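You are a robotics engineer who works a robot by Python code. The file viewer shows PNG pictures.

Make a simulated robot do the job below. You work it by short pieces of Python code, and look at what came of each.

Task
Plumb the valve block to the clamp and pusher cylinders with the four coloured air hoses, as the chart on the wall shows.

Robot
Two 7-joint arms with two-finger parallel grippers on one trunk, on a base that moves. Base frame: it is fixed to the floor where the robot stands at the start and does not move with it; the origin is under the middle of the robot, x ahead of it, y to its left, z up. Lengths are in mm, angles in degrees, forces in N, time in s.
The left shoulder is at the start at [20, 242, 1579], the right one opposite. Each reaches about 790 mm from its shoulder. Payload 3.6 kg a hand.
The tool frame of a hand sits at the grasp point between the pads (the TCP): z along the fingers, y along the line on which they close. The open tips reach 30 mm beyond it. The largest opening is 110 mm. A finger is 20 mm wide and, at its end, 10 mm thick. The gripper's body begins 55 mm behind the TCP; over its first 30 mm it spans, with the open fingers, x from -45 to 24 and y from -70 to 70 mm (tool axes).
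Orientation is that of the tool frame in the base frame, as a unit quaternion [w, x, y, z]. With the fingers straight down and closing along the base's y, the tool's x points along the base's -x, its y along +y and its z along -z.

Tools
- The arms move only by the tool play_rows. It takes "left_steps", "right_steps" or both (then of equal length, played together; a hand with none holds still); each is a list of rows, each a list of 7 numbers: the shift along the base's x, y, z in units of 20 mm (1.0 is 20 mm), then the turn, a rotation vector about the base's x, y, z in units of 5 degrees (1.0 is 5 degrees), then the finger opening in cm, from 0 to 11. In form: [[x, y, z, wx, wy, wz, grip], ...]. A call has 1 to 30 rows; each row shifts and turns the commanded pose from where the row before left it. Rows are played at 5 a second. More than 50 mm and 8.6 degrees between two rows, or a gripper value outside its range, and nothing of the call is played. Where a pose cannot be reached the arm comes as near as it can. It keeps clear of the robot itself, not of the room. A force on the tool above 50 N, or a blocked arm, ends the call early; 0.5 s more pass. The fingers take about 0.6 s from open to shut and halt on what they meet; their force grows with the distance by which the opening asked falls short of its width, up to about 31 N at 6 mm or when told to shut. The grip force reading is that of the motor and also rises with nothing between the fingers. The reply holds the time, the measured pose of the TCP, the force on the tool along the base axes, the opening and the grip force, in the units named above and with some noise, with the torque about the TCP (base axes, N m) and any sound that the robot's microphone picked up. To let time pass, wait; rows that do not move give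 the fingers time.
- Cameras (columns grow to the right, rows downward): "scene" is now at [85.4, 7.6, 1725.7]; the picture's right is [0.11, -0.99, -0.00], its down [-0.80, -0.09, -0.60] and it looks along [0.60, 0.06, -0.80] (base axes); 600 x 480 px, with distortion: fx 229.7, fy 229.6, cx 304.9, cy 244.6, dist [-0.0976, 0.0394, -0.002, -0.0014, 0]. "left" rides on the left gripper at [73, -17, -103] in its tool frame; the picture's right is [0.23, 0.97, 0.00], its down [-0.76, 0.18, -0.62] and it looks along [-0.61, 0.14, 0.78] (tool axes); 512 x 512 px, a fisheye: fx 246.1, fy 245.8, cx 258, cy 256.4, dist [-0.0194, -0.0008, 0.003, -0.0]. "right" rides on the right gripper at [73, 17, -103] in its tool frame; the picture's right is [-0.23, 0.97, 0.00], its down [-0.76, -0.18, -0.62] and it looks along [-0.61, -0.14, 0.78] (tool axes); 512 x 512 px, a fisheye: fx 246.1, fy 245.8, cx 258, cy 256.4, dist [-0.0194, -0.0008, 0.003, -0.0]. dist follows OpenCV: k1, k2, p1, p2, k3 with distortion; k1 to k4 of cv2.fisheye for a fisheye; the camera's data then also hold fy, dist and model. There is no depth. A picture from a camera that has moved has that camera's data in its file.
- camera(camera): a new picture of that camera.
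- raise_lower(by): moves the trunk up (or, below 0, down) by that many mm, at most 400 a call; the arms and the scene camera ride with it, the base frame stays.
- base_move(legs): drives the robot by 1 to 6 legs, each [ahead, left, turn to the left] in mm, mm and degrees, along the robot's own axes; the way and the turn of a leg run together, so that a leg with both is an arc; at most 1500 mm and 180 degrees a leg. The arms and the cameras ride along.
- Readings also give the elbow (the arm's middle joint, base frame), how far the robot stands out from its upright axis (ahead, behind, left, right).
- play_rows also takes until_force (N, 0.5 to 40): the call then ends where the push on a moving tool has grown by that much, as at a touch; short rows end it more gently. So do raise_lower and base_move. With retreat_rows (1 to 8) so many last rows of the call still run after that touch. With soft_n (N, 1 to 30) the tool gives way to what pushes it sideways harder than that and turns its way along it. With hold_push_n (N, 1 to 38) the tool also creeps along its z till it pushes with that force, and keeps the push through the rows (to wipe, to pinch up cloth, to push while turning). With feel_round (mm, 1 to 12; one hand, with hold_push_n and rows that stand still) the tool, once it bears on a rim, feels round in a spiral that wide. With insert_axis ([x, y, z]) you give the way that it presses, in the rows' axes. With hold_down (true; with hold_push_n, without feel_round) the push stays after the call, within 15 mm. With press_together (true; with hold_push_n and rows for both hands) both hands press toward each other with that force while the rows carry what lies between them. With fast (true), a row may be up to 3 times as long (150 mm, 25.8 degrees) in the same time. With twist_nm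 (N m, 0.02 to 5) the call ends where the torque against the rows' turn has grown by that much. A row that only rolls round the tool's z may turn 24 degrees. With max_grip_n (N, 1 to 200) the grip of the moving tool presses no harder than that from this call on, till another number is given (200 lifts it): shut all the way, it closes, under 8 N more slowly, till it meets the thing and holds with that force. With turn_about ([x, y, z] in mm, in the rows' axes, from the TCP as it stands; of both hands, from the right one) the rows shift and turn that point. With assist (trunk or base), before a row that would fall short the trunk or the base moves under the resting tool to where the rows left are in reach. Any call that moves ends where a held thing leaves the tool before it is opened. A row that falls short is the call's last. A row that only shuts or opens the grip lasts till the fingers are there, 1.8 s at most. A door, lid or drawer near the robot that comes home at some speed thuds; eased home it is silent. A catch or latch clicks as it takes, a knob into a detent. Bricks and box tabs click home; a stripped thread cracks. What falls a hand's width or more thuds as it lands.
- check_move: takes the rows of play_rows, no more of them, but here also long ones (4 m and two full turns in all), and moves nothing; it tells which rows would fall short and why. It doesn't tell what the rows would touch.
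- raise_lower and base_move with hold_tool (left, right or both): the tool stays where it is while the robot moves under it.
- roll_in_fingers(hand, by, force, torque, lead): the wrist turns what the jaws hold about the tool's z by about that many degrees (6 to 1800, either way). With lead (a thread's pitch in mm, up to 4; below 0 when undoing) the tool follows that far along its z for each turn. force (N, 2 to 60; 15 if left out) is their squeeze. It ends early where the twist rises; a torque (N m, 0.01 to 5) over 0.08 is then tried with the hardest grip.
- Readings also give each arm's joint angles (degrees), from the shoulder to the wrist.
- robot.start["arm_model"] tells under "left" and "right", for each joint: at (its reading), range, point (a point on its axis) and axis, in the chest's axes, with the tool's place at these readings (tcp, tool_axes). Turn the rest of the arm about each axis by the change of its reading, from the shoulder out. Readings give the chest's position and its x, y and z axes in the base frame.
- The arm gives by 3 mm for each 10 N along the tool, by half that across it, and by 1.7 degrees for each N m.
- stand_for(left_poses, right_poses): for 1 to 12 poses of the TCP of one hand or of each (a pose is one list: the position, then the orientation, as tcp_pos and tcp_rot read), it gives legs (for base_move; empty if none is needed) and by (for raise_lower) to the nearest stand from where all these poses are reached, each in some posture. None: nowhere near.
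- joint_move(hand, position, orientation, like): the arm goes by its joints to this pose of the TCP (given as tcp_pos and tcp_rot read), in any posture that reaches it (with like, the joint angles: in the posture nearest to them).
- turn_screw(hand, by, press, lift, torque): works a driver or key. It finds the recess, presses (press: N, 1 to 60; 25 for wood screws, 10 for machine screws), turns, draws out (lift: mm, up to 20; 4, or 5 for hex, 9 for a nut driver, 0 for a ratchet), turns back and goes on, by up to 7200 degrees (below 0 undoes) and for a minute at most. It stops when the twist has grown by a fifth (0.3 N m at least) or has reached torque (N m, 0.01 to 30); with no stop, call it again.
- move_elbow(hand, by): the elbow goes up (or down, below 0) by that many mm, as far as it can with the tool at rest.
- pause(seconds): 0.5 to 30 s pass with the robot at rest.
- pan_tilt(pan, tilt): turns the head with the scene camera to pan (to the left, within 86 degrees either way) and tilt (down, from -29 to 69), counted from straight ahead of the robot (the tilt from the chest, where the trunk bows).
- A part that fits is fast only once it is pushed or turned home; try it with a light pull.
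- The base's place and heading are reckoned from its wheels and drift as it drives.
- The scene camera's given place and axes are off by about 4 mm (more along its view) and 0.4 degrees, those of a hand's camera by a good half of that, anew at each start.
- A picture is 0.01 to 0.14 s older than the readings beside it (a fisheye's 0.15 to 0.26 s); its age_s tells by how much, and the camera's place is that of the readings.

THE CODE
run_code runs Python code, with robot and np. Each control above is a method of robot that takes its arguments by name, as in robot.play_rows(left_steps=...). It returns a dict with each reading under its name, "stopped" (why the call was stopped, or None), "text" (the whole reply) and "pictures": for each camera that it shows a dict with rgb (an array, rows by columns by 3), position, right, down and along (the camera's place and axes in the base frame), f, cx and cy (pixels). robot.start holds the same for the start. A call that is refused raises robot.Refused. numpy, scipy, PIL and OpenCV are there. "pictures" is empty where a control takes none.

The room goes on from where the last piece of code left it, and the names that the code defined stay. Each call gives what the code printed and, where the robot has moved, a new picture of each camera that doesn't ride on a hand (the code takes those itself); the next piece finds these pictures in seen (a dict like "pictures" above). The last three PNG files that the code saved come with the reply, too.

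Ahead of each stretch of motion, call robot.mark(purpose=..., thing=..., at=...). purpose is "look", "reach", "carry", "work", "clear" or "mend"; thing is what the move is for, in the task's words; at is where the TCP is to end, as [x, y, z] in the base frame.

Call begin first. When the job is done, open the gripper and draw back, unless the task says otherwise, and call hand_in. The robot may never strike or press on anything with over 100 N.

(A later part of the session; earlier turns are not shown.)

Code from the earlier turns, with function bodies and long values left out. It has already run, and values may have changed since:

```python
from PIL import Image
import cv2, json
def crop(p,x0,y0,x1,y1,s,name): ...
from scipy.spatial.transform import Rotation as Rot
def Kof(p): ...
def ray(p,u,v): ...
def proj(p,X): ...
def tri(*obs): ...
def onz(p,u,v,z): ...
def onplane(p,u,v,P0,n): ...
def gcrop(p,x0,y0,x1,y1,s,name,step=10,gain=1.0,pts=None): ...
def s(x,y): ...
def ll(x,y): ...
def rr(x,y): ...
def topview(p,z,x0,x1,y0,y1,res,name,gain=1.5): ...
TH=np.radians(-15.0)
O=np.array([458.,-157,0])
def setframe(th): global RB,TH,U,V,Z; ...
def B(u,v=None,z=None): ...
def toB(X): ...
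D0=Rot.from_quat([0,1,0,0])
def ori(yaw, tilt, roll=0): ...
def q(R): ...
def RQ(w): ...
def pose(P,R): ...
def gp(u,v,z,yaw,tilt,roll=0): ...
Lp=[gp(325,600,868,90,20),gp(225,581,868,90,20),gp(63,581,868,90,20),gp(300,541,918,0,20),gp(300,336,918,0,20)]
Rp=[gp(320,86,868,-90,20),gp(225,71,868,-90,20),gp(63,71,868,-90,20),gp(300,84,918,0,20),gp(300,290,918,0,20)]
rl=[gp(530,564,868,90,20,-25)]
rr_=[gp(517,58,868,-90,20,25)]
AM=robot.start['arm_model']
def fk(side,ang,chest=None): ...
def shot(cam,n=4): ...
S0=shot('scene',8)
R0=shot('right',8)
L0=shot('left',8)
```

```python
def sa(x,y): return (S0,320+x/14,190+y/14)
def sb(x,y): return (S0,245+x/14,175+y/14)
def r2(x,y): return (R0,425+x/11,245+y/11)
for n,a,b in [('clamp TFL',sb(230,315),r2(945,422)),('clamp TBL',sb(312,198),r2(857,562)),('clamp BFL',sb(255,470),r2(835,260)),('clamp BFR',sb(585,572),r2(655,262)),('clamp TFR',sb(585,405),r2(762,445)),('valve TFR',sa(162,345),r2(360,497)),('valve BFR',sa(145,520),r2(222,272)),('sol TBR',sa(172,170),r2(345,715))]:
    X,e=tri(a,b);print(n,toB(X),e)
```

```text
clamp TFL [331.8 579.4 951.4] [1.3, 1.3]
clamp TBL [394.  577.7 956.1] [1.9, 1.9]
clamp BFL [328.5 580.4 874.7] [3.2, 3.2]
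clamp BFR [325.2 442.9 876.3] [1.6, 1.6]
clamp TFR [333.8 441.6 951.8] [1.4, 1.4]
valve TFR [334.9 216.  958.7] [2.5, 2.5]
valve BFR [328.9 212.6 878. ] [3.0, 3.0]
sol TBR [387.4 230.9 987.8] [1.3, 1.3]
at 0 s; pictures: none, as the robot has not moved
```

```python
from scipy.optimize import least_squares
def chest_of(rd): return (np.array(rd['chest position'],float),np.array(rd['chest axes'],float).T)
def mkchest(u,v,head,z,pitch=0,fwd=0):
    A0=Rot.from_euler('z',np.degrees(TH)+head,degrees=True)
    return (B(u,v,z)+A0.apply([fwd,0,0]),(A0*Rot.from_euler('y',pitch,degrees=True)).as_matrix())
Z0={s_:fk(s_,[0]*7) for s_ in('left','right')}
def rv(a,t): return Rot.from_rotvec(np.array(a)*t).as_matrix()
def sub1(w,p,q_):
    p=p-w*(w@p);q_=q_-w*(w@q_);return np.arctan2(w@np.cross(p,q_),p@q_)
def three(w1,w2,w3,R):
    p=w3;q_=R@w3;c=w1@w2
    al=(c*(w2@p)-w1@q_)/(c*c-1);be=(c*(w1@q_)-w2@p)/(c*c-1);n=np.cross(w1,w2)
    g2=(1-al*al-be*be-2*al*be*c)/(n@n)
    if g2<0: return []
    out=[]
    for g in(np.sqrt(g2),-np.sqrt(g2)):
        z=al*w1+be*w2+g*n;t2=sub1(w2,p,z);t1=sub1(w1,z,q_)
        M=rv(w2,-t2)@rv(w1,-t1)@R;e=np.array([1.,0,0]);out.append([t1,t2,sub1(w3,e,M@e)])
    return out
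def iks(side,P,R,chest,sw=np.arange(-30,150,10)):
    c,A=chest;P=A.T@(np.array(P)-c);T=A.T@R.as_matrix()
    P0,T0,pts,ax=Z0[side];S=pts[1];E=pts[3];W0=pts[5];W=P-T[:,2]*190;d=np.linalg.norm(W-S)
    a=E-S;b=W0-E;la,lb=np.linalg.norm(a),np.linalg.norm(b)
    cc=(d*d-la*la-lb*lb)/(2*la*lb)
    if cc>1: return [],d
    t4=np.arccos(cc)-sub1(ax[3],a,b);Wl=a+rv(ax[3],t4)@b
    e1=Wl/np.linalg.norm(Wl);e2=a-e1*(a@e1);e2/=np.linalg.norm(e2);F0=np.stack([e1,e2,np.cross(e1,e2)],1)
    f1=(W-S)/d;dn=A.T@np.array([0,0,-1.]);dn=dn-f1*(f1@dn);dn/=np.linalg.norm(dn);sg=1 if side=='left' else -1
    out=[];rg=np.array(AM[side]['range'])
    for s_ in sw:
        f2=rv(f1,sg*np.radians(s_))@dn;Rs=np.stack([f1,f2,np.cross(f1,f2)],1)@F0.T
        for t in three(ax[0],ax[1],ax[2],Rs):
            Rw=(Rs@rv(ax[3],t4)).T@T@T0.T
            for w in three(ax[4],ax[5],ax[6],Rw):
                an=np.degrees(t+[t4]+w);mg=min((an-rg[:,0]).min(),(rg[:,1]-an).min())
                if mg>0: out.append((s_,an,mg,c+A@(S+Rs@a)))
    return out,d
st=robot.start
for side in('left','right'):
    o,d=iks(side,st[side+'_tcp_pos'],RQ(st[side+'_tcp_rot']),chest_of(st),sw=[-10,0,60,70])
    print(side,st[side+'_joint angles']);[print('  ',a[0],a[1],a[3]) for a in o]
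def summ(side,ps,ch,name=''):
    o,d=iks(side,ps[:3],RQ(ps[3:]),ch)
    t=''
    for sgn in(-1,1):
        oo=[a for a in o if np.sign(a[1][5])==sgn]
        if oo:
            b=min(oo,key=lambda a:abs(a[0]-30));t+=' | j6%+d sw %d..%d n%d %s el %s'%(sgn,oo[0][0],oo[-1][0],len(oo),b[1].round().astype(int),toB(b[3]).round().astype(int))
    print(side[0],name,'d=%d'%d,t)
ch=mkchest(-250,230,0,1230)
for a in [(315,600,876,90,10),(225,581,876,90,10),(63,581,876,90,10),(300,541,918,0,10),(300,336,918,0,10),(150,450,1000,45,10)]: summ('left',gp(*a),ch,str(a))
for a in [(290,120,876,-90,10),(225,71,876,-90,10),(63,71,876,-90,10),(300,84,918,0,10),(300,290,918,0,10),(150,150,1000,-45,10)]: summ('right',gp(*a),ch,str(a))
```

```text
left [14.2, -6.5, 7.9, 96.5, 46.2, -141.3, 45.8]
   -10 [  14.4   -6.9    8.2   96.3   45.6 -141.    45.4] [ 125.5  209.  1284.8]
   -10 [ 14.4  -6.9   8.2  96.3 116.1 141.  115.9] [ 125.5  209.  1284.8]
   0 [  13.8    0.3    1.1   96.3   55.7 -142.3   54.5] [ 123.2  244.3 1282.2]
   0 [ 13.8   0.3   1.1  96.3 124.3 142.3 123.2] [ 123.2  244.3 1282.2]
   60 [  31.6   39.   -49.1   96.3   84.  -110.3   76.4] [ 171.1  421.6 1370. ]
   70 [  39.4   43.1  -61.2   96.3   86.2 -102.    77.2] [ 187.1  436.9 1397.7]
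   70 [  39.4   43.1  -61.2   96.3 -157.2  102.  -166.2] [ 187.1  436.9 1397.7]
right [31.9, 66.8, -45.6, 80.5, 98.9, -90.6, 34.2]
   -10 [  28.3   11.8   39.3   80.2   44.2 -140.1   10.9] [ 183.2 -323.  1323.2]
   -10 [ 28.3  11.8  39.3  80.2 116.1 140.1  82.8] [ 183.2 -323.  1323.2]
   0 [  24.5   16.8   32.4   80.2   54.8 -141.3   18.8] [ 165.  -346.3 1320.8]
   0 [ 24.5  16.8  32.4  80.2 125.  141.3  89. ] [ 165.  -346.3 1320.8]
   60 [  16.8   52.4  -11.7   80.2   89.6 -111.7   35.7] [ 104.1 -484.8 1399.7]
   60 [  16.8   52.4  -11.7   80.2 -163.2  111.7  142.9] [ 104.1 -484.8 1399.7]
   70 [  20.    58.4  -22.2   80.2   93.1 -103.8   35.5] [ 105.  -501.  1424.7]
   70 [  20.    58.4  -22.2   80.2 -152.   103.8  150.4] [ 105.  -501.  1424.7]
l (315, 600, 876, 90, 10) d=571  | j6-1 sw -30..140 n18 [  54   19  -22   48   60 -120  133] el [  26  563 1074] | j6+1 sw -30..140 n15 [  54   19  -22   48  158  120 -130] el [  26  563 1074]
l (225, 581, 876, 90, 10) d=483  | j6-1 sw -30..130 n17 [  33   24  -16   85   81 -149  160] el [ -49  592 1005] | j6+1 sw -10..130 n12 [  33   24  -16   85  139  149 -142] el [ -49  592 1005]
l (63, 581, 876, 90, 10) d=335  | j6-1 sw -30..-30 n1 [  16  -22   32  124   24 -153  104] el [-126  369  953] | j6+1 sw -30..140 n9 [   6   44  -14  124  152  156 -126] el [-178  682 1003]
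l (300, 541, 918, 0, 10) d=509  | j6-1 sw -30..130 n17 [  44   23  -19   76   76 -129   58] el [  -9  584 1039] | j6+1 sw -30..130 n13 [ 44  23 -19  76 163 129 145] el [  -9  584 1039]
l (300, 336, 918, 0, 10) d=522  | j6-1 sw -20..140 n17 [  50    5  -36   71   72 -128   78] el [  25  480 1048] | j6+1 sw -20..140 n14 [ 50   5 -36  71 160 128 167] el [  25  480 1048]
l (150, 450, 1000, 45, 10) d=358  | j6-1 sw 70..130 n9 [  64   44  -62  118  123 -141  165] el [  -8  671 1136] | j6+1 sw 80..130 n8 [  75   47  -76  118 -152  126 -112] el [  -4  682 1176]
r (290, 120, 876, -90, 10) d=566  | j6-1 sw -20..140 n17 [  54   -2  -38   51   68 -130  167] el [  35   20 1067] | j6+1 sw -20..140 n14 [  54   -2  -38   51  153  130 -108] el [  35   20 1067]
r (225, 71, 876, -90, 10) d=492  | j6-1 sw -20..140 n7 [  41    9  -36   82   88 -156 -171] el [ -10  -43 1010] | j6+1 sw -20..140 n14 [  41    9  -36   82  135  156 -124] el [ -10  -43 1010]
r (63, 71, 876, -90, 10) d=348  | j6-1 sw 60..140 n9 [  43   33  -67  121  111 -148 -136] el [ -34 -161 1037] | j6+1 sw 80..140 n7 [  63   37  -90  121 -159  120  -47] el [   8 -175 1110]
r (300, 84, 918, 0, 10) d=513  | j6-1 sw -20..140 n17 [  48    9  -33   74   74 -130   76] el [  18  -44 1042] | j6+1 sw -20..140 n14 [ 48   9 -33  74 160 130 162] el [  18  -44 1042]
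r (300, 290, 918, 0, 10) d=587  | j6-1 sw 20..140 n13 [  63  -19  -43   37   58 -108   75] el [  35  111 1119] | j6+1 sw 60..140 n9 [  71  -14  -69   37 -160  100 -162] el [  52   93 1143]
r (150, 150, 1000, -45, 10) d=401  | j6-1 sw 90..140 n6 [  88   23  -92  108  119 -116  168] el [  67 -108 1219] | j6+1 sw 80..140 n7 [  79   23  -82  108 -152  129  -99] el [  64 -106 1180]
at 0 s; pictures: none, as the robot has not moved
```

```python
gcrop(L0,140,0,300,80,6,'l.png',gain=2)
gcrop(R0,280,0,430,80,6,'r.png',gain=2)
gcrop(S0,470,215,600,325,8,'a.png',gain=2)
```

```text
at 0 s; pictures: l.png, r.png, a.png
```

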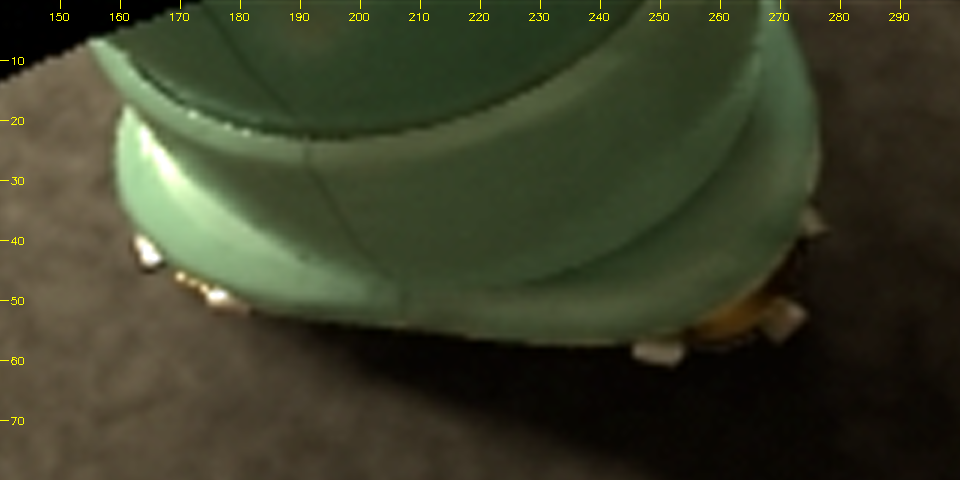

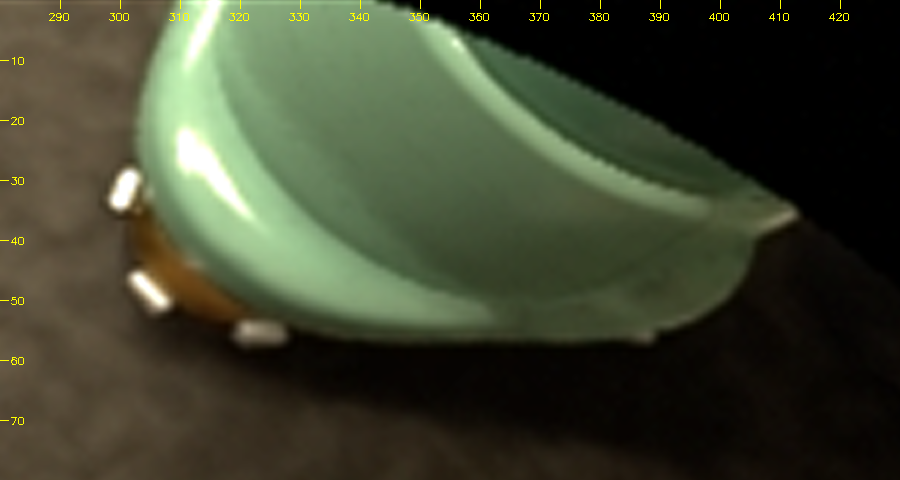

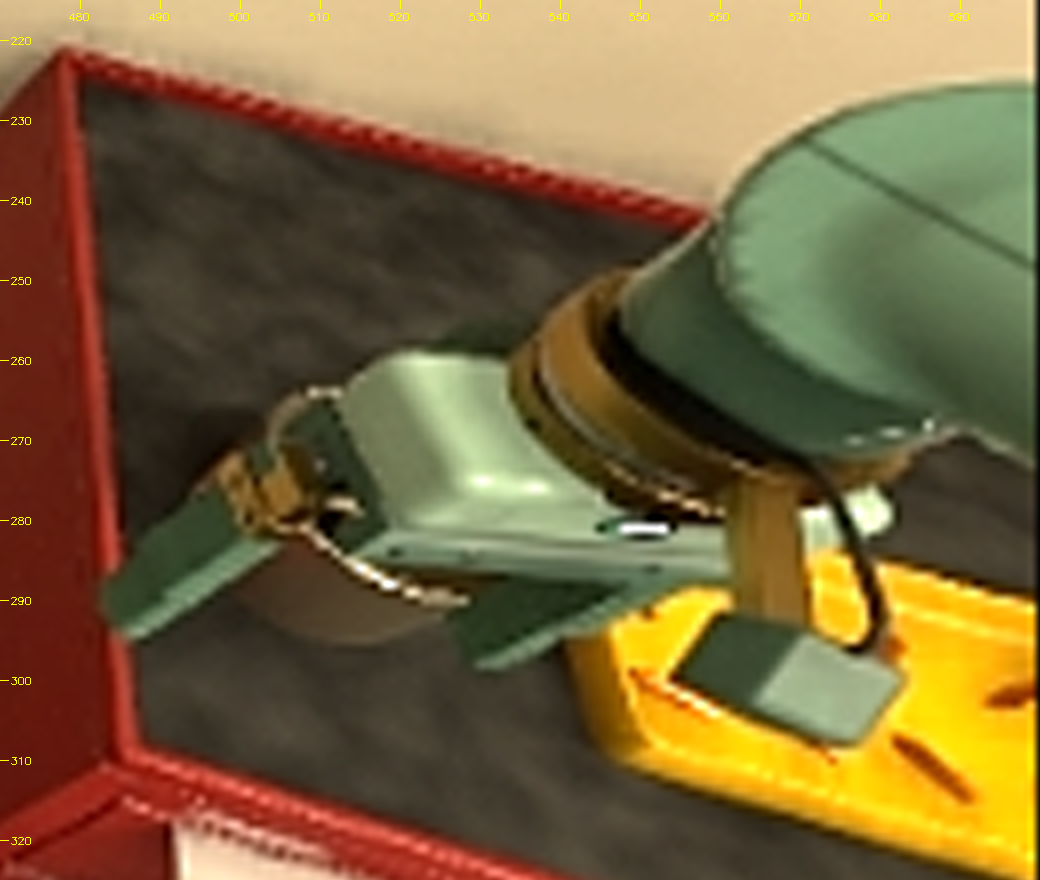

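```python
for a in [(660,365),(790,335),(825,225),(405,325),(820,150),(140,262),(215,308)]:
    print(a,onz(L0,140+a[0]/6,a[1]/6,80),onz(L0,140+a[0]/6,a[1]/6,160))
for a in [(110,200),(140,305),(260,345)]: print(a,onz(R0,280+a[0]/6,a[1]/6,80))
def toolcam(p,rd,side='left'):
    R=RQ(rd[side+'_tcp_rot']).inv();c=dict(p)
    c['position']=R.apply(p['position']-np.array(rd[side+'_tcp_pos']))
    for k in('right','down','along'): c[k]=R.apply(p[k])
    return c
TC=toolcam(L0,st);print(TC['position'],TC['right']*100,TC['down']*100,TC['along']*100)
pts=[[x,y,z] for x in(-10,10) for y in(-65,-55,55,65) for z in(30,0)]+[[24,y,z] for y in(-70,70) for z in(-55,-85)]
gcrop(TC,20,160,460,470,2.8,'l.png',gain=1.4,pts=pts,step=20)
```

```text
(660, 365) [182.4 165.   80. ] [192.3 169.7 160. ]
(790, 335) [135.3 251.9  80. ] [148.3 250.8 160. ]
(825, 225) [ 35.5 254.5  80. ] [ 55.3 253.2 160. ]
(405, 325) [179.3 -29.9  80. ] [189.4 -12.1 160. ]
(820, 150) [-29.  235.6  80. ] [ -4.8 235.5 160. ]
(140, 262) [ 135.7 -253.5   80. ] [ 148.7 -220.6  160. ]
(215, 308) [ 175.3 -182.5   80. ] [ 185.7 -154.3  160. ]
(110, 200) [  48.5 -242.4   80. ]
(140, 305) [ 144.8 -239.9   80. ]
(260, 345) [ 189.1 -152.2   80. ]
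[  74.8  -15.6 -101.9] [22.7 97.4 -0.1] [-76.2  17.7 -62.3] [-60.7  14.2  78.2]
at 0 s; pictures: l.png
```

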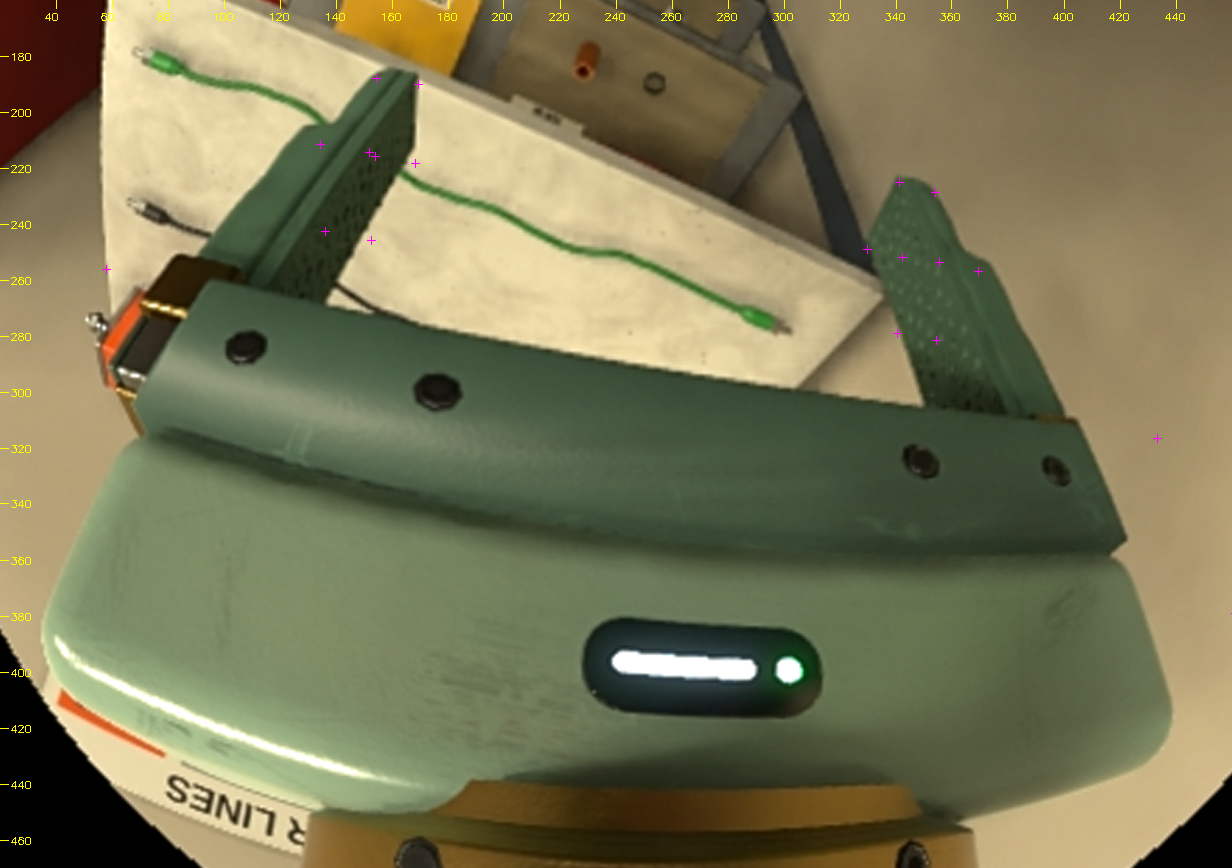

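```python
def leg_to(u,v,head,rd):
    x,y,h=rd['robot x, y, heading'];D=Rot.from_euler('z',-h,degrees=True).apply(B(u,v,0)-[x,y,0]);th=np.degrees(TH)+head-h;t=np.radians(th)
    w=Rot.from_euler('z',-t/2).apply(D)*((t/2)/np.sin(t/2) if abs(t)>1e-4 else 1)
    return [float(w[0]),float(w[1]),float(th)]
ch=mkchest(-285,120,-30,1350)
for a in [(290,600,876,90,10),(225,581,876,90,10),(63,581,876,90,10),(300,541,918,0,10),(300,336,918,0,10),(150,450,1000,45,10),(290,120,876,-90,10),(225,71,876,-90,10),(63,71,876,-90,10),(300,84,918,0,10),(150,150,1000,-45,10)]: summ('left',gp(*a),ch,str(a))
lg=leg_to(-285,120,-30,st);print(lg)
robot.mark(purpose='reach',thing='air hoses on the bench',at=B(190,134,1164).tolist())
rd=robot.base_move(legs=[lg]);print(rd['text'])
rd=robot.pan_tilt(pan=48,tilt=55)
print(toB([*rd['robot x, y, heading'][:2],0]),toB(rd['left_tcp_pos']))
S1=shot('scene');L1=shot('left')
gcrop(L1,0,0,512,400,2.2,'l.png',step=20,gain=1.2)
```

```text
l (290, 600, 876, 90, 10) d=566  | j6-1 sw -30..140 n18 [  11   41   32   51   47 -100  106] el [  20  472 1133] | j6+1 sw -30..140 n14 [  14   37   39   51  157  101 -141] el [  24  456 1126]
l (225, 581, 876, 90, 10) d=509  | j6-1 sw -30..140 n18 [  -4   31   41   76   52 -112  114] el [ -55  470 1091] | j6+1 sw -20..140 n14 [  -4   31   41   76  159  112 -140] el [ -55  470 1091]
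l (63, 581, 876, 90, 10) d=406  | j6-1 sw -30..140 n17 [ -22    7   59  107   53 -119  107] el [-200  426 1060] | j6+1 sw -30..140 n10 [ -22    7   59  107  153  119 -154] el [-200  426 1060]
l (300, 541, 918, 0, 10) d=516  | j6-1 sw -30..130 n17 [   2   37   37   73   63 -107   24] el [ -19  477 1111] | j6+1 sw -30..80 n8 [ 11  28  49  73 156 113 121] el [  -2  429 1095]
l (300, 336, 918, 0, 10) d=467  | j6-1 sw -30..130 n17 [   8   29   11   90   61 -115   57] el [ -11  420 1087] | j6+1 sw -30..130 n13 [ 10  22  18  90 156 119 152] el [ -16  390 1074]
l (150, 450, 1000, 45, 10) d=322  | j6-1 sw -30..140 n19 [ -16   22   40  126   95 -161  124] el [-128  463 1072] | j6+1 sw -30..140 n12 [-16  22  40 126 131 161 161] el [-128  463 1072]
l (290, 120, 876, -90, 10) d=536  | j6-1 sw -30..140 n18 [  30   20  -18   65   66 -102  -22] el [  51  319 1108] | j6+1 sw -30..140 n15 [ 28  10   0  65 163 109  81] el [  28  280 1093]
l (225, 71, 876, -90, 10) d=503  | j6-1 sw -30..140 n18 [  25   18  -24   78   65 -105   -8] el [  25  317 1088] | j6+1 sw -30..140 n15 [ 21   6  -8  78 160 113  90] el [ -11  275 1072]
l (63, 71, 876, -90, 10) d=399  | j6-1 sw -30..130 n17 [   7   22  -36  108   62 -111   17] el [ -44  376 1060] | j6+1 sw -30..130 n11 [  3  15 -29 108 161 115 115] el [ -77  358 1047]
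l (300, 84, 918, 0, 10) d=523  | j6-1 sw -30..140 n18 [  35   16  -26   71   55 -110   83] el [  58  288 1116] | j6+1 sw -30..140 n12 [ 31   0   0  71 138 114 172] el [  14  228 1097]
l (150, 150, 1000, -45, 10) d=337  | j6-1 sw 20..140 n12 [  10   25  -15  123   90 -148   75] el [ -16  391 1075] | j6+1 sw 20..140 n8 [ 10  25 -15 123 149 148 134] el [ -16  391 1075]
[190.18310507105215, 117.80947492201966, -44.8]
time: 3.5
left_tcp_pos: [678.8, -76.3, 1164.9]
left_tcp_rot: [0.0, 0.387, 0.922, 0.0]
left_force: [0.0, 0.1, -0.1]
left_ft_torque: [0.03, -0.01, -0.03]
left_grip_width: 110.0
left_grip_force: 0.1
left_joint angles: [13.8, -2.7, 4.2, 96.4, 51.6, -142.0, 50.7]
left_elbow: [468.3, 110.8, 1284.3]
right_tcp_pos: [129.0, -603.5, 1201.5]
right_tcp_rot: [0.0, 0.385, 0.923, 0.0]
right_force: [-0.2, 0.0, 0.8]
right_ft_torque: [-0.01, -0.02, -0.01]
right_grip_width: 110.0
right_grip_force: 0.1
right_joint angles: [31.9, 66.8, -45.6, 80.5, 98.9, -90.6, 34.3]
right_elbow: [-72.5, -411.4, 1470.7]
trunk travel left (down, up): [-693.0, 71.0]
robot x, y, heading: [219.1, 39.1, -45.3]
stands out: [462.0, 303.0, 320.0, 591.0]
chest position: [219.1, 34.9, 1578.7]
chest axes: [[0.7027, -0.7114, -0.001], [0.7114, 0.7027, 0.0004], [0.0004, -0.001, 1.0]]
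head pan, tilt: [6.1, 53.2]
[-281.7  127.6    0. ] [ 193.7  135.6 1163.5]
at 5 s; pictures: scene, l.png
```

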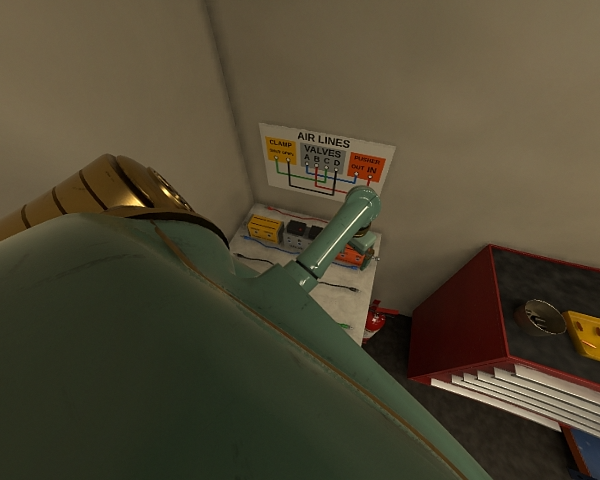

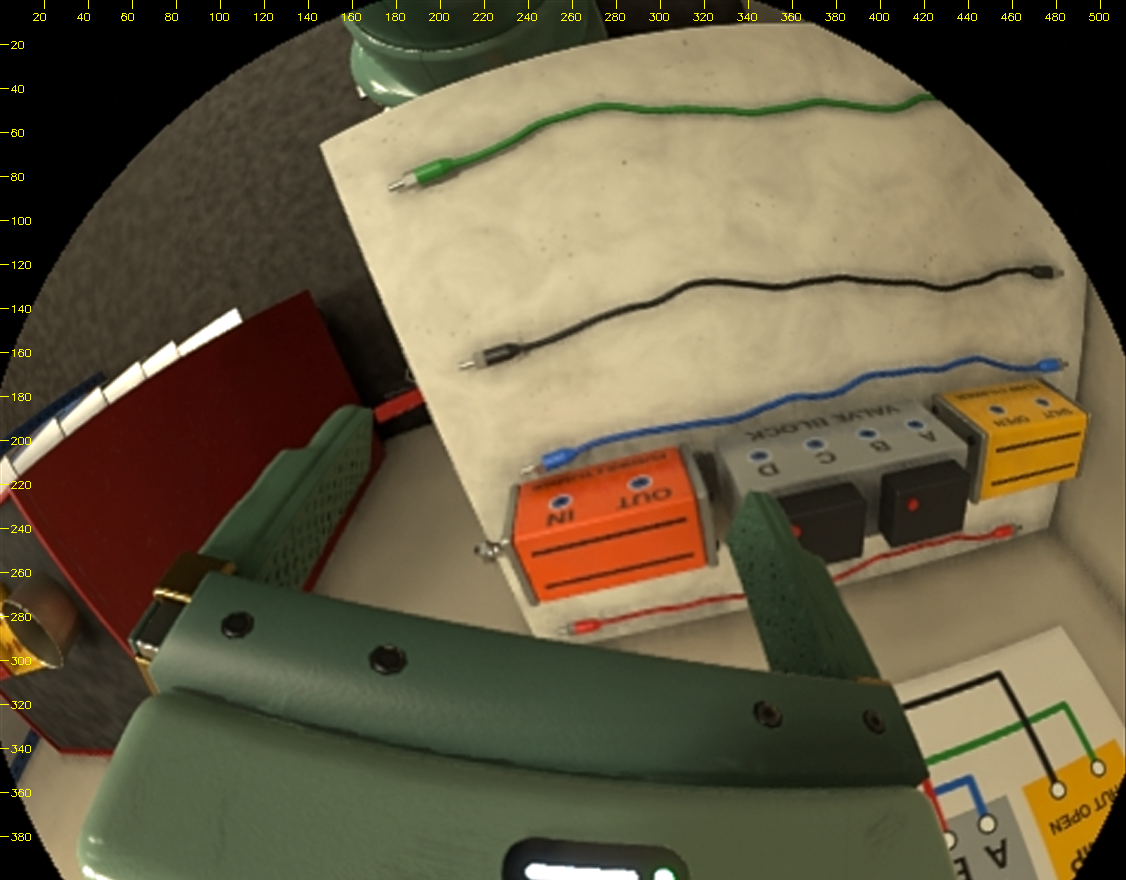

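```python
L1=shot('left',8)
gcrop(L1,200,180,350,300,8,'a.png',gain=1.1)
gcrop(L1,370,150,505,270,8,'b.png',gain=1.1)
gcrop(L1,135,55,255,180,8,'c.png',gain=1.1)
```

```text
at 5 s; pictures: a.png, b.png, c.png
```

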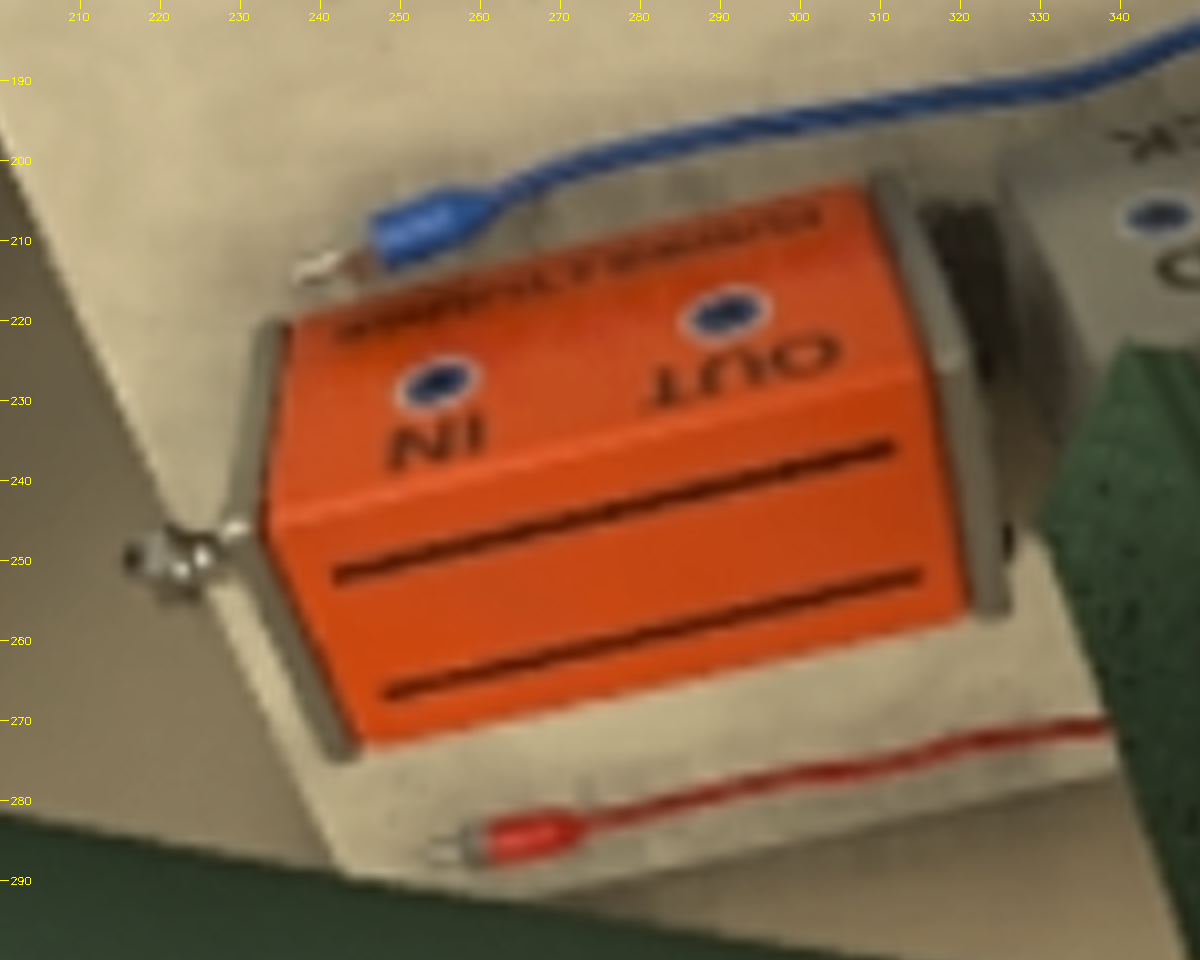

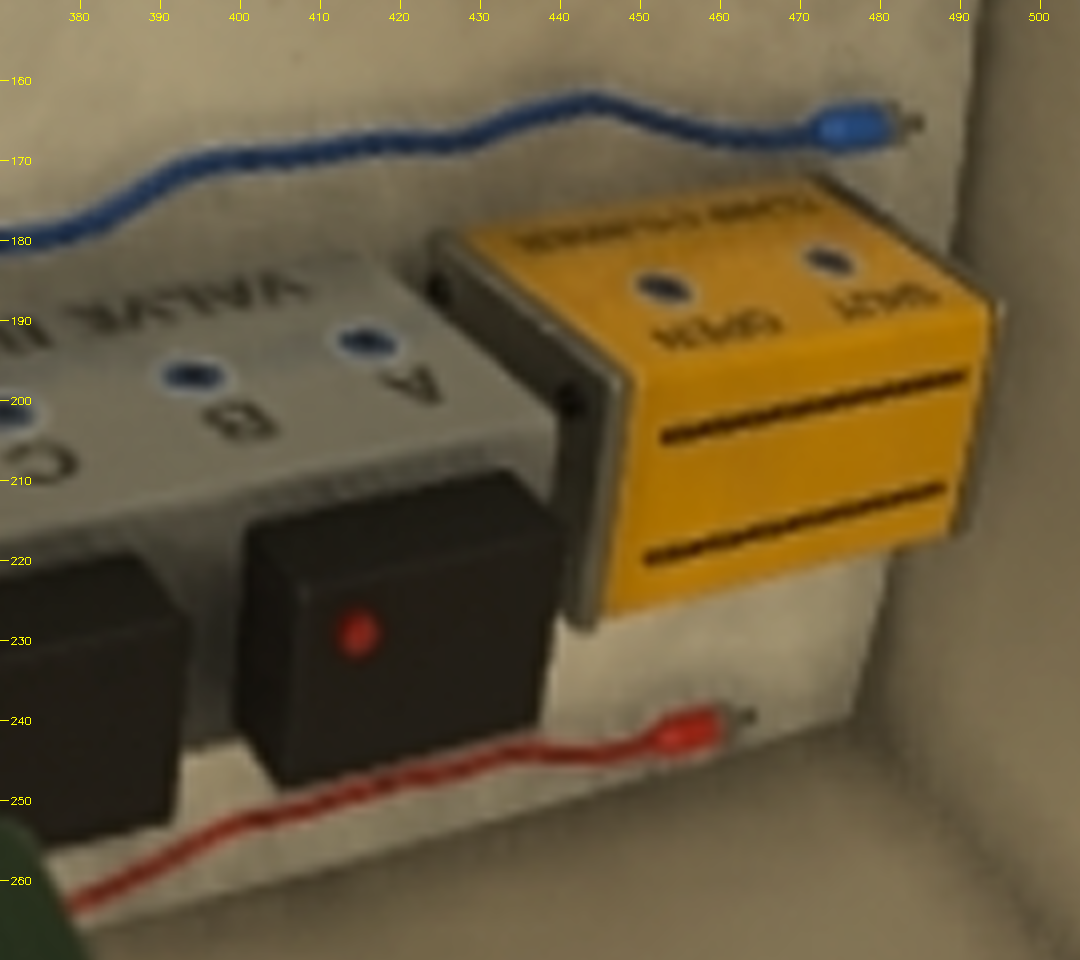

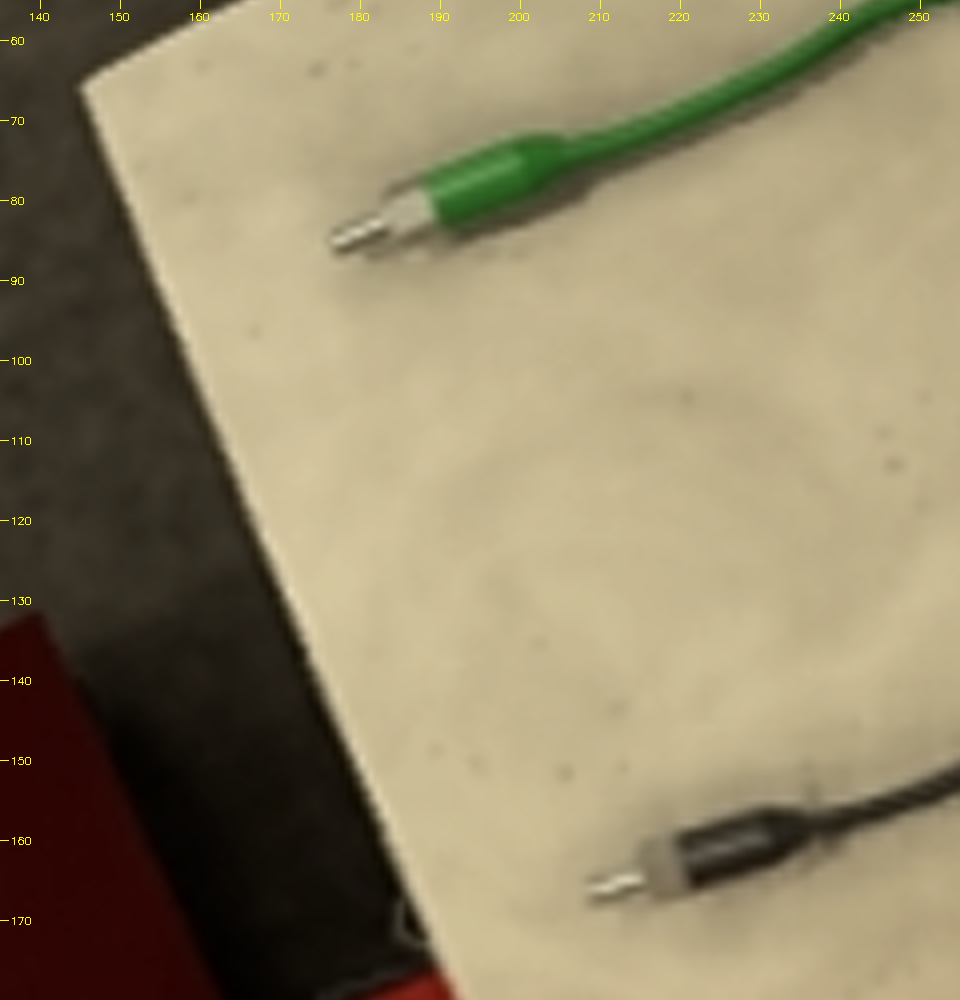

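```python
from scipy.spatial.transform import Slerp
from scipy.interpolate import PchipInterpolator
def cur(side='left'): return np.array(rd[side+'_tcp_pos'],float),RQ(rd[side+'_tcp_rot'])
GR={'left':11.0,'right':11.0}
def mkrows(wps,side='left',vmax=32,wmax=7,start=None,n=None):
    P0,R0_=start or cur(side);Ps=[P0]+[np.array(w[0],float) for w in wps];Rs=[R0_]+[w[1] for w in wps];gs=[GR[side]]
    for w in wps: gs.append(w[2] if len(w)>2 and w[2] is not None else gs[-1])
    T=[0]
    for i in range(1,len(Ps)): T.append(T[-1]+max(np.linalg.norm(Ps[i]-Ps[i-1])/vmax,np.degrees((Rs[i]*Rs[i-1].inv()).magnitude())/wmax,1e-3))
    N=n or int(np.ceil(T[-1]))+(1 if T[-1]>1 else 0)
    w=np.ones(N)
    if N>2: w[0]=w[-1]=0.5
    ts=np.clip(np.r_[0,np.cumsum(w)]/w.sum()*T[-1],0,T[-1])
    P=PchipInterpolator(T,np.array(Ps)@RB)(ts)@RB.T;R=Slerp(T,Rot.concatenate(Rs))(ts);g=np.interp(ts,T,gs)
    return [[*map(float,(P[i+1]-P[i])/20),*map(float,(R[i+1]*R[i].inv()).as_rotvec(degrees=True)/5),float(g[i+1])] for i in range(N)]
def ypr(R):
    e=(Rot.from_euler('z',-TH)*R*D0.inv()).as_euler('ZXY',degrees=True);return np.array([e[0],-e[2],e[1]])
def rep(side='left'):
    P,R=cur(side)
    print('t',rd['time'],'stop:',rd['stopped'],'| tcp',toB(P),'ytr',ypr(R),'F',np.array(rd[side+'_force'])@RB,'w',rd[side+'_grip_width'],rd[side+'_grip_force'],'el',toB(rd[side+'_elbow']).round(),'j',np.round(rd[side+'_joint angles']))
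    ex=[k for k in rd if k not in st]
    for k in ex: print('   ',k,rd[k])
def play(rows,side='left',**kw):
    global rd
    for i in range(0,len(rows),30):
        rd=robot.play_rows(**{side+'_steps':rows[i:i+30]},**kw);GR[side]=rows[i:i+30][-1][6]
        if rd['stopped']: break
    rep(side);return rd
def go(wps,side='left',vmax=32,wmax=7,n=None,chk=True,**kw):
    rows=mkrows(wps,side,vmax,wmax,n=n)
    if chk:
        c=robot.check_move(**{side+'_steps':rows[:30]})['text']
        if 'fall short' in c and 'no row' not in c.lower(): raise RuntimeError(c)
    return play(rows,side,**kw)
PIC={}
def look(name,n=6):
    PIC[name]=shot('left',n);return PIC[name]
PIC['1']=L1
w1=(B(225,370,1185),ori(32,5));w2=(B(255,590,1200),ori(90,8))
print(robot.check_move(left_steps=mkrows([w1,w2]))['text'])
robot.mark(purpose='reach',thing='blue hose, left plug',at=B(265,595,900).tolist())
go([w1,w2])
L2=look('2');gcrop(L2,0,0,512,400,2.2,'l.png',step=20,gain=1.2)
for i in range(3): print(toolcam(robot.camera(camera='left')['pictures']['left'],rd)['position'])
```

```text
every row is in reach
t 9.3 stop: None | tcp [ 255.6  591.4 1201.2] ytr [89.9  7.8  0.1] F [-0.5  0.8  0.5] w 110.0 0.1 el [  25.  402. 1326.] j [  19.   25.   62.   78.   35. -131.  100.]
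    left joints allow a turn about the tool's z of [300.0, -130.0]
[  73.7  -15.8 -102.4]
[  73.7  -15.8 -102.4]
[  73.7  -15.8 -102.4]
at 9 s; pictures: scene, l.png
```

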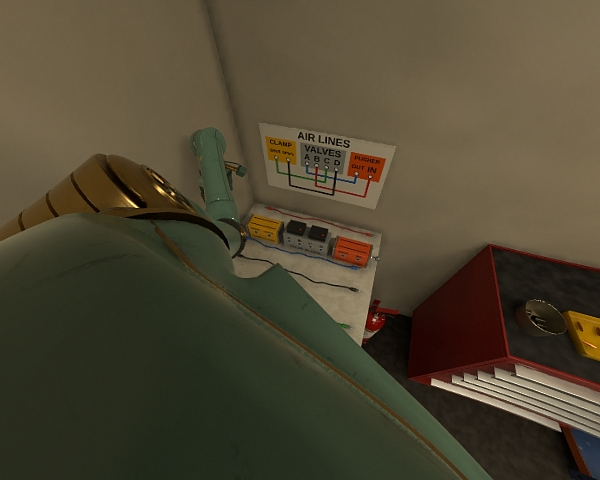

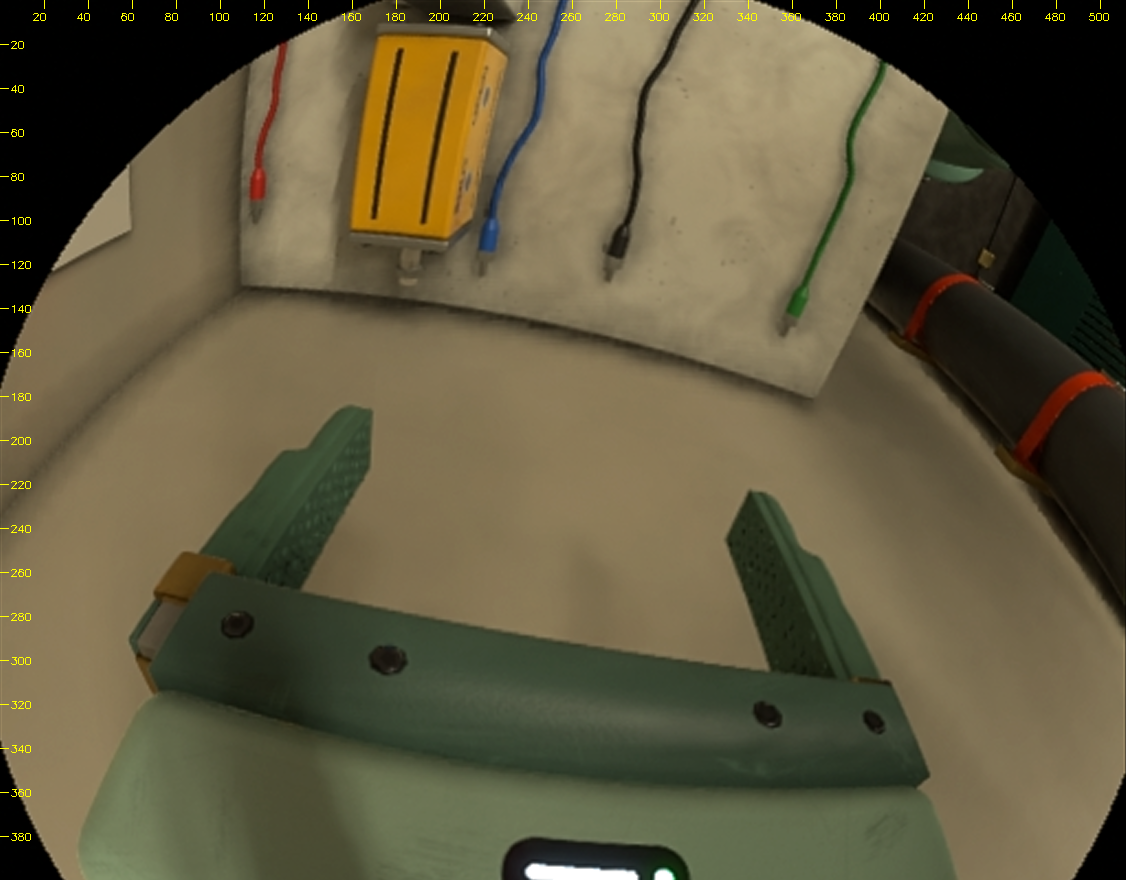

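```python
S2=shot('scene',6)
gcrop(L2,100,0,300,145,6,'a.png',gain=1.4)
print(rd['text'])
```

```text
time: 9.3
left_tcp_pos: [858.0, 348.1, 1201.2]
left_tcp_rot: [0.053, -0.606, 0.792, 0.042]
left_force: [-0.3, 0.9, 0.5]
left_ft_torque: [0.01, 0.02, 0.02]
left_grip_width: 110.0
left_grip_force: 0.1
left_joint angles: [18.9, 24.7, 61.5, 78.5, 35.3, -130.9, 99.9]
left_elbow: [586.3, 224.9, 1325.8]
right_tcp_pos: [129.9, -603.4, 1200.9]
right_tcp_rot: [0.0, 0.385, 0.923, 0.0]
right_force: [-0.7, 0.2, 0.0]
right_ft_torque: [0.0, 0.03, -0.02]
right_grip_width: 110.0
right_grip_force: 0.0
right_joint angles: [31.9, 66.9, -45.6, 80.6, 98.9, -90.6, 34.3]
right_elbow: [-73.0, -411.6, 1469.4]
left joints allow a turn about the tool's z of: [300.0, -130.0]
trunk travel left (down, up): [-693.0, 71.0]
robot x, y, heading: [218.9, 39.2, -45.2]
stands out: [449.0, 303.0, 719.0, 591.0]
chest position: [219.1, 34.3, 1579.1]
chest axes: [[0.7031, -0.7111, -0.0017], [0.7111, 0.7031, -0.0001], [0.0012, -0.0011, 1.0]]
head pan, tilt: [48.1, 55.0]
at 9 s; pictures: a.png
```

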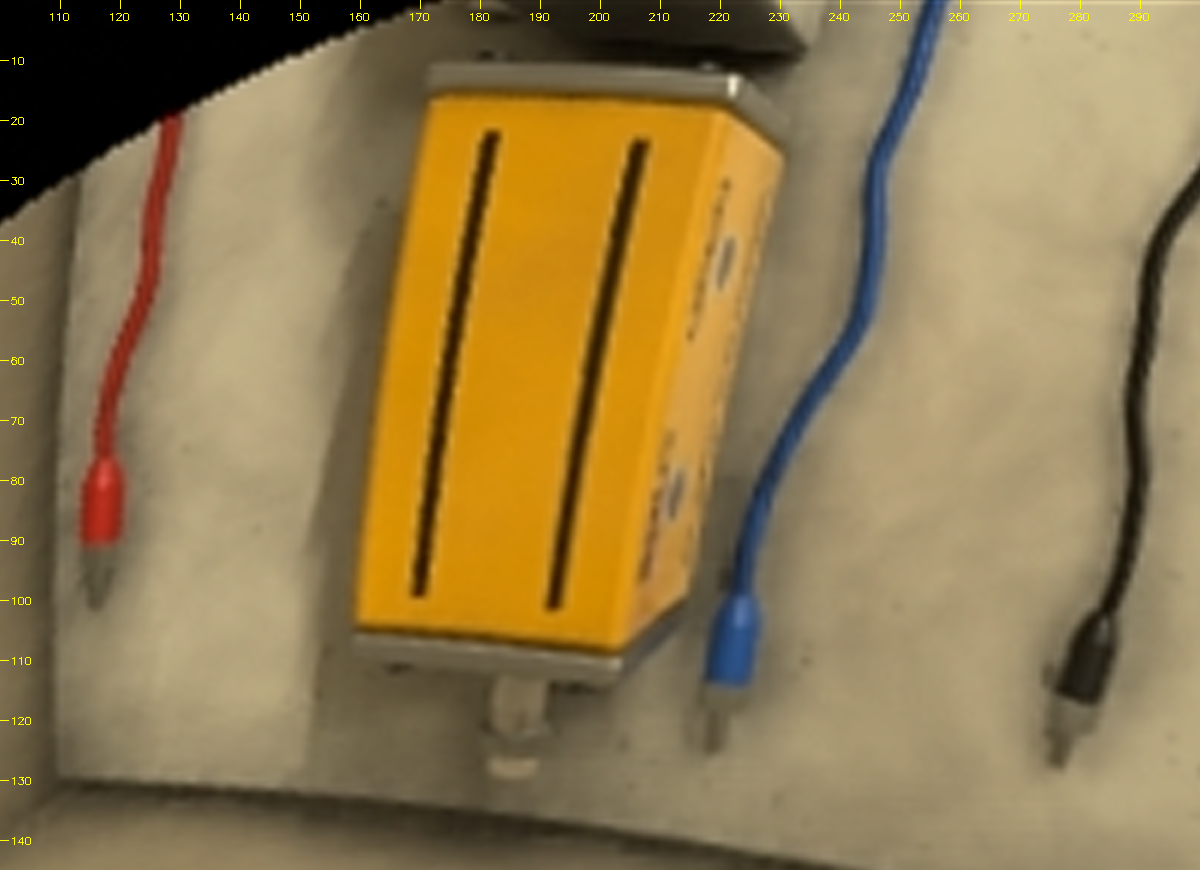

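```python
def a1(x,y): return (L1,200+x/8,180+y/8)
def b1(x,y): return (L1,370+x/8,150+y/8)
def c1(x,y): return (L1,135+x/8,55+y/8)
def a2(x,y): return (L2,100+x/6,y/6)
OBS={}
for n,a,b in [('cl_fr',b1(662,438),a2(641,141)),('cl_fl',b1(966,375),a2(552,609)),('cl_br',b1(644,560),a2(493,131)),('cl_bl',b1(944,486),a2(418,597)),('OPEN',b1(664,288),a2(725,264)),('SHUT',b1(828,261),a2(675,494)),('blueLtip',b1(921,123),a2(710,753)),('blueLfront',b1(887,124),a2(727,685)),('blueLback',b1(810,134),a2(742,594)),('redLtip',b1(753,716),a2(96,609)),('redLfront',b1(718,725),a2(100,543)),('BL',b1(850,717),a2(54,775)),('clampBFL',b1(808,180),a2(689,595)),('clampBFR',b1(461,229),a2(782,156))]:
    X,e=tri(a,b);print(n,toB(X),e);OBS[n]=[a,b]
```

```text
cl_fr [358.7 462.8 939.6] [0.7, 0.7]
cl_fl [359.6 582.3 940.7] [0.5, 0.5]
cl_br [392.4 462.  940.4] [0.9, 0.9]
cl_bl [393.5 582.2 940.7] [0.6, 0.6]
OPEN [340.5 490.5 903.8] [0.8, 0.8]
SHUT [341.1 554.6 904.4] [0.9, 0.9]
blueLtip [325.5 638.3 863.5] [0.7, 0.7]
blueLfront [322.6 615.  868.6] [1.6, 1.6]
blueLback [325.3 587.6 861.1] [0.4, 0.4]
redLtip [534.7 606.1 860.7] [0.3, 0.3]
redLfront [529.5 582.7 866.1] [0.6, 0.6]
BL [554.2 667.  857.4] [0.3, 0.3]
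clampBFL [340.6 590.7 859.1] [0.4, 0.4]
clampBFR [340.  453.8 857.8] [1.4, 1.4]
at 9 s; pictures: none, as the robot has not moved
```

```python
rd=robot.raise_lower(by=-225);rep();print(rd['chest position'],rd['chest axes'],rd['right_tcp_pos'])
L3=look('3');gcrop(L3,0,0,512,400,2.2,'l.png',step=20,gain=1.2)
S3=shot('scene',6)
```

```text
t 12.5 stop: None | tcp [254.6 590.2 974.9] ytr [89.8  8.  -0.2] F [ 0.9  0.1 -1.1] w 110.0 0.0 el [  98.  322. 1135.] j [  42.   18.   84.   81.   -5. -114.   67.]
[229.7, 23.8, 1353.2] [[0.7026, -0.7105, -0.0395], [0.7111, 0.7031, 0.0], [0.0278, -0.0281, 0.9992]] [128.8, -604.1, 975.9]
at 13 s; pictures: scene, l.png
```

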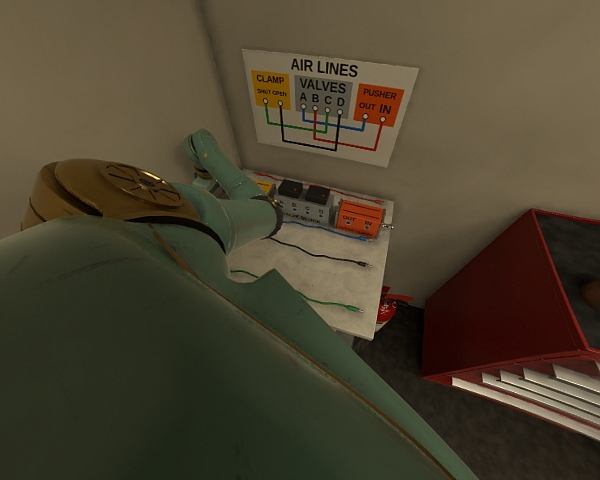

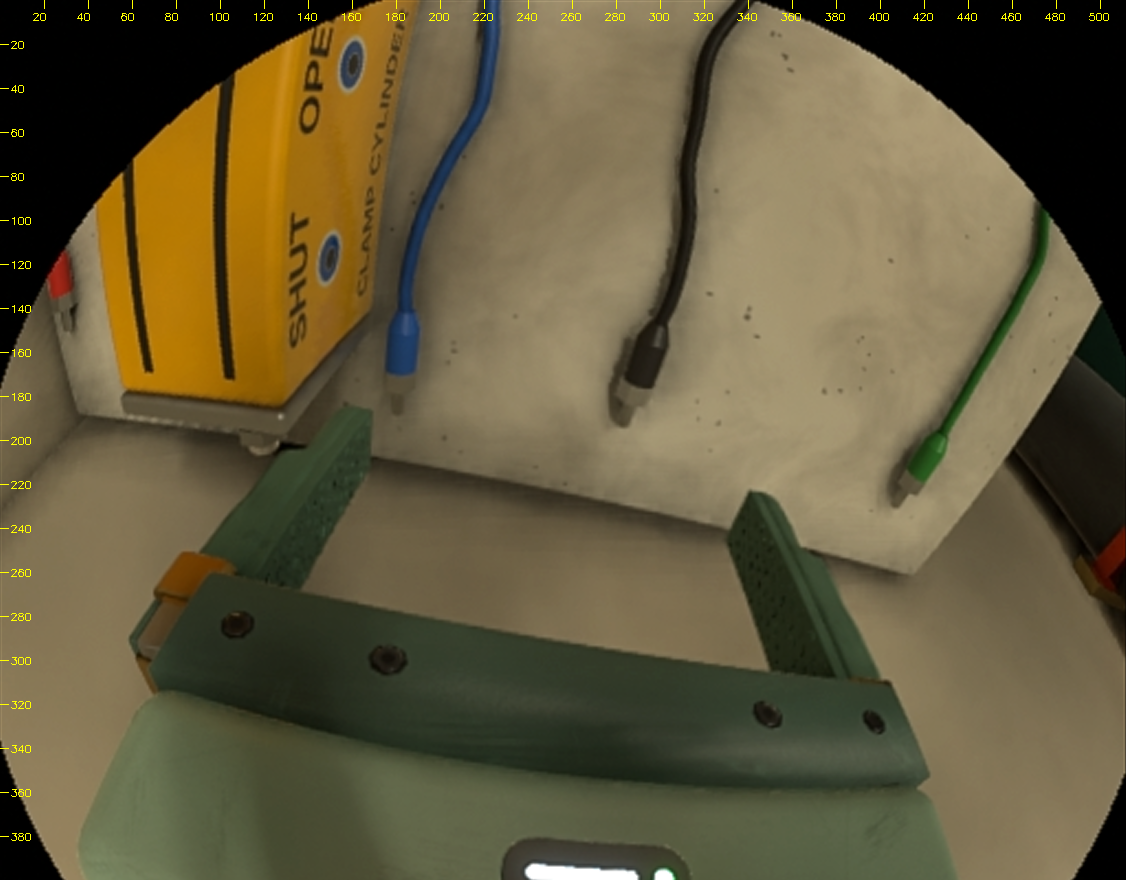

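```python
def tv(p,z,u0,u1,v0,v1,s,name,gain=1.4,step=10,marks=()):
    us=u1-np.arange(int((u1-u0)*s))/s;vs=v1-np.arange(int((v1-v0)*s))/s
    X,Y=np.meshgrid(us,vs,indexing='ij');P=B(np.stack([X.ravel(),Y.ravel(),np.full(X.size,z)],1))
    uv=proj(p,P).astype(np.float32).reshape(*X.shape,2)
    im=cv2.remap(np.clip(p['rgb']*gain,0,255).astype(np.uint8),uv[...,0],uv[...,1],cv2.INTER_CUBIC)
    ov=im.copy()
    for x in range(int(u0//step+1)*step,int(u1),step):
        cv2.line(ov,(0,int((u1-x)*s)),(im.shape[1],int((u1-x)*s)),(255,255,255),1)
    for y in range(int(v0//step+1)*step,int(v1),step):
        cv2.line(ov,(int((v1-y)*s),0),(int((v1-y)*s),im.shape[0]),(255,255,255),1)
    im=cv2.addWeighted(im,.85,ov,.15,0)
    for x in range(int(u0//step+1)*step,int(u1),step): cv2.putText(im,'%d'%x,(0,int((u1-x)*s)+3),0,0.35,(255,0,0),1)
    for y in range(int(v0//step+1)*step,int(v1),step): cv2.putText(im,'%d'%y,(int((v1-y)*s)-10,10),0,0.35,(255,0,0),1)
    for m in marks: cv2.drawMarker(im,(int((v1-m[1])*s),int((u1-m[0])*s)),(255,0,255),cv2.MARKER_CROSS,9,1)
    Image.fromarray(im).save(name)
gcrop(L3,50,0,320,210,4.5,'a.png',gain=1.4)
tv(L3,862,200,360,480,680,6,'b.png')
tv(L1,862,0,580,-20,700,1.7,'c.png',step=50,gain=1.1)
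```

```text
at 13 s; pictures: a.png, b.png, c.png
```

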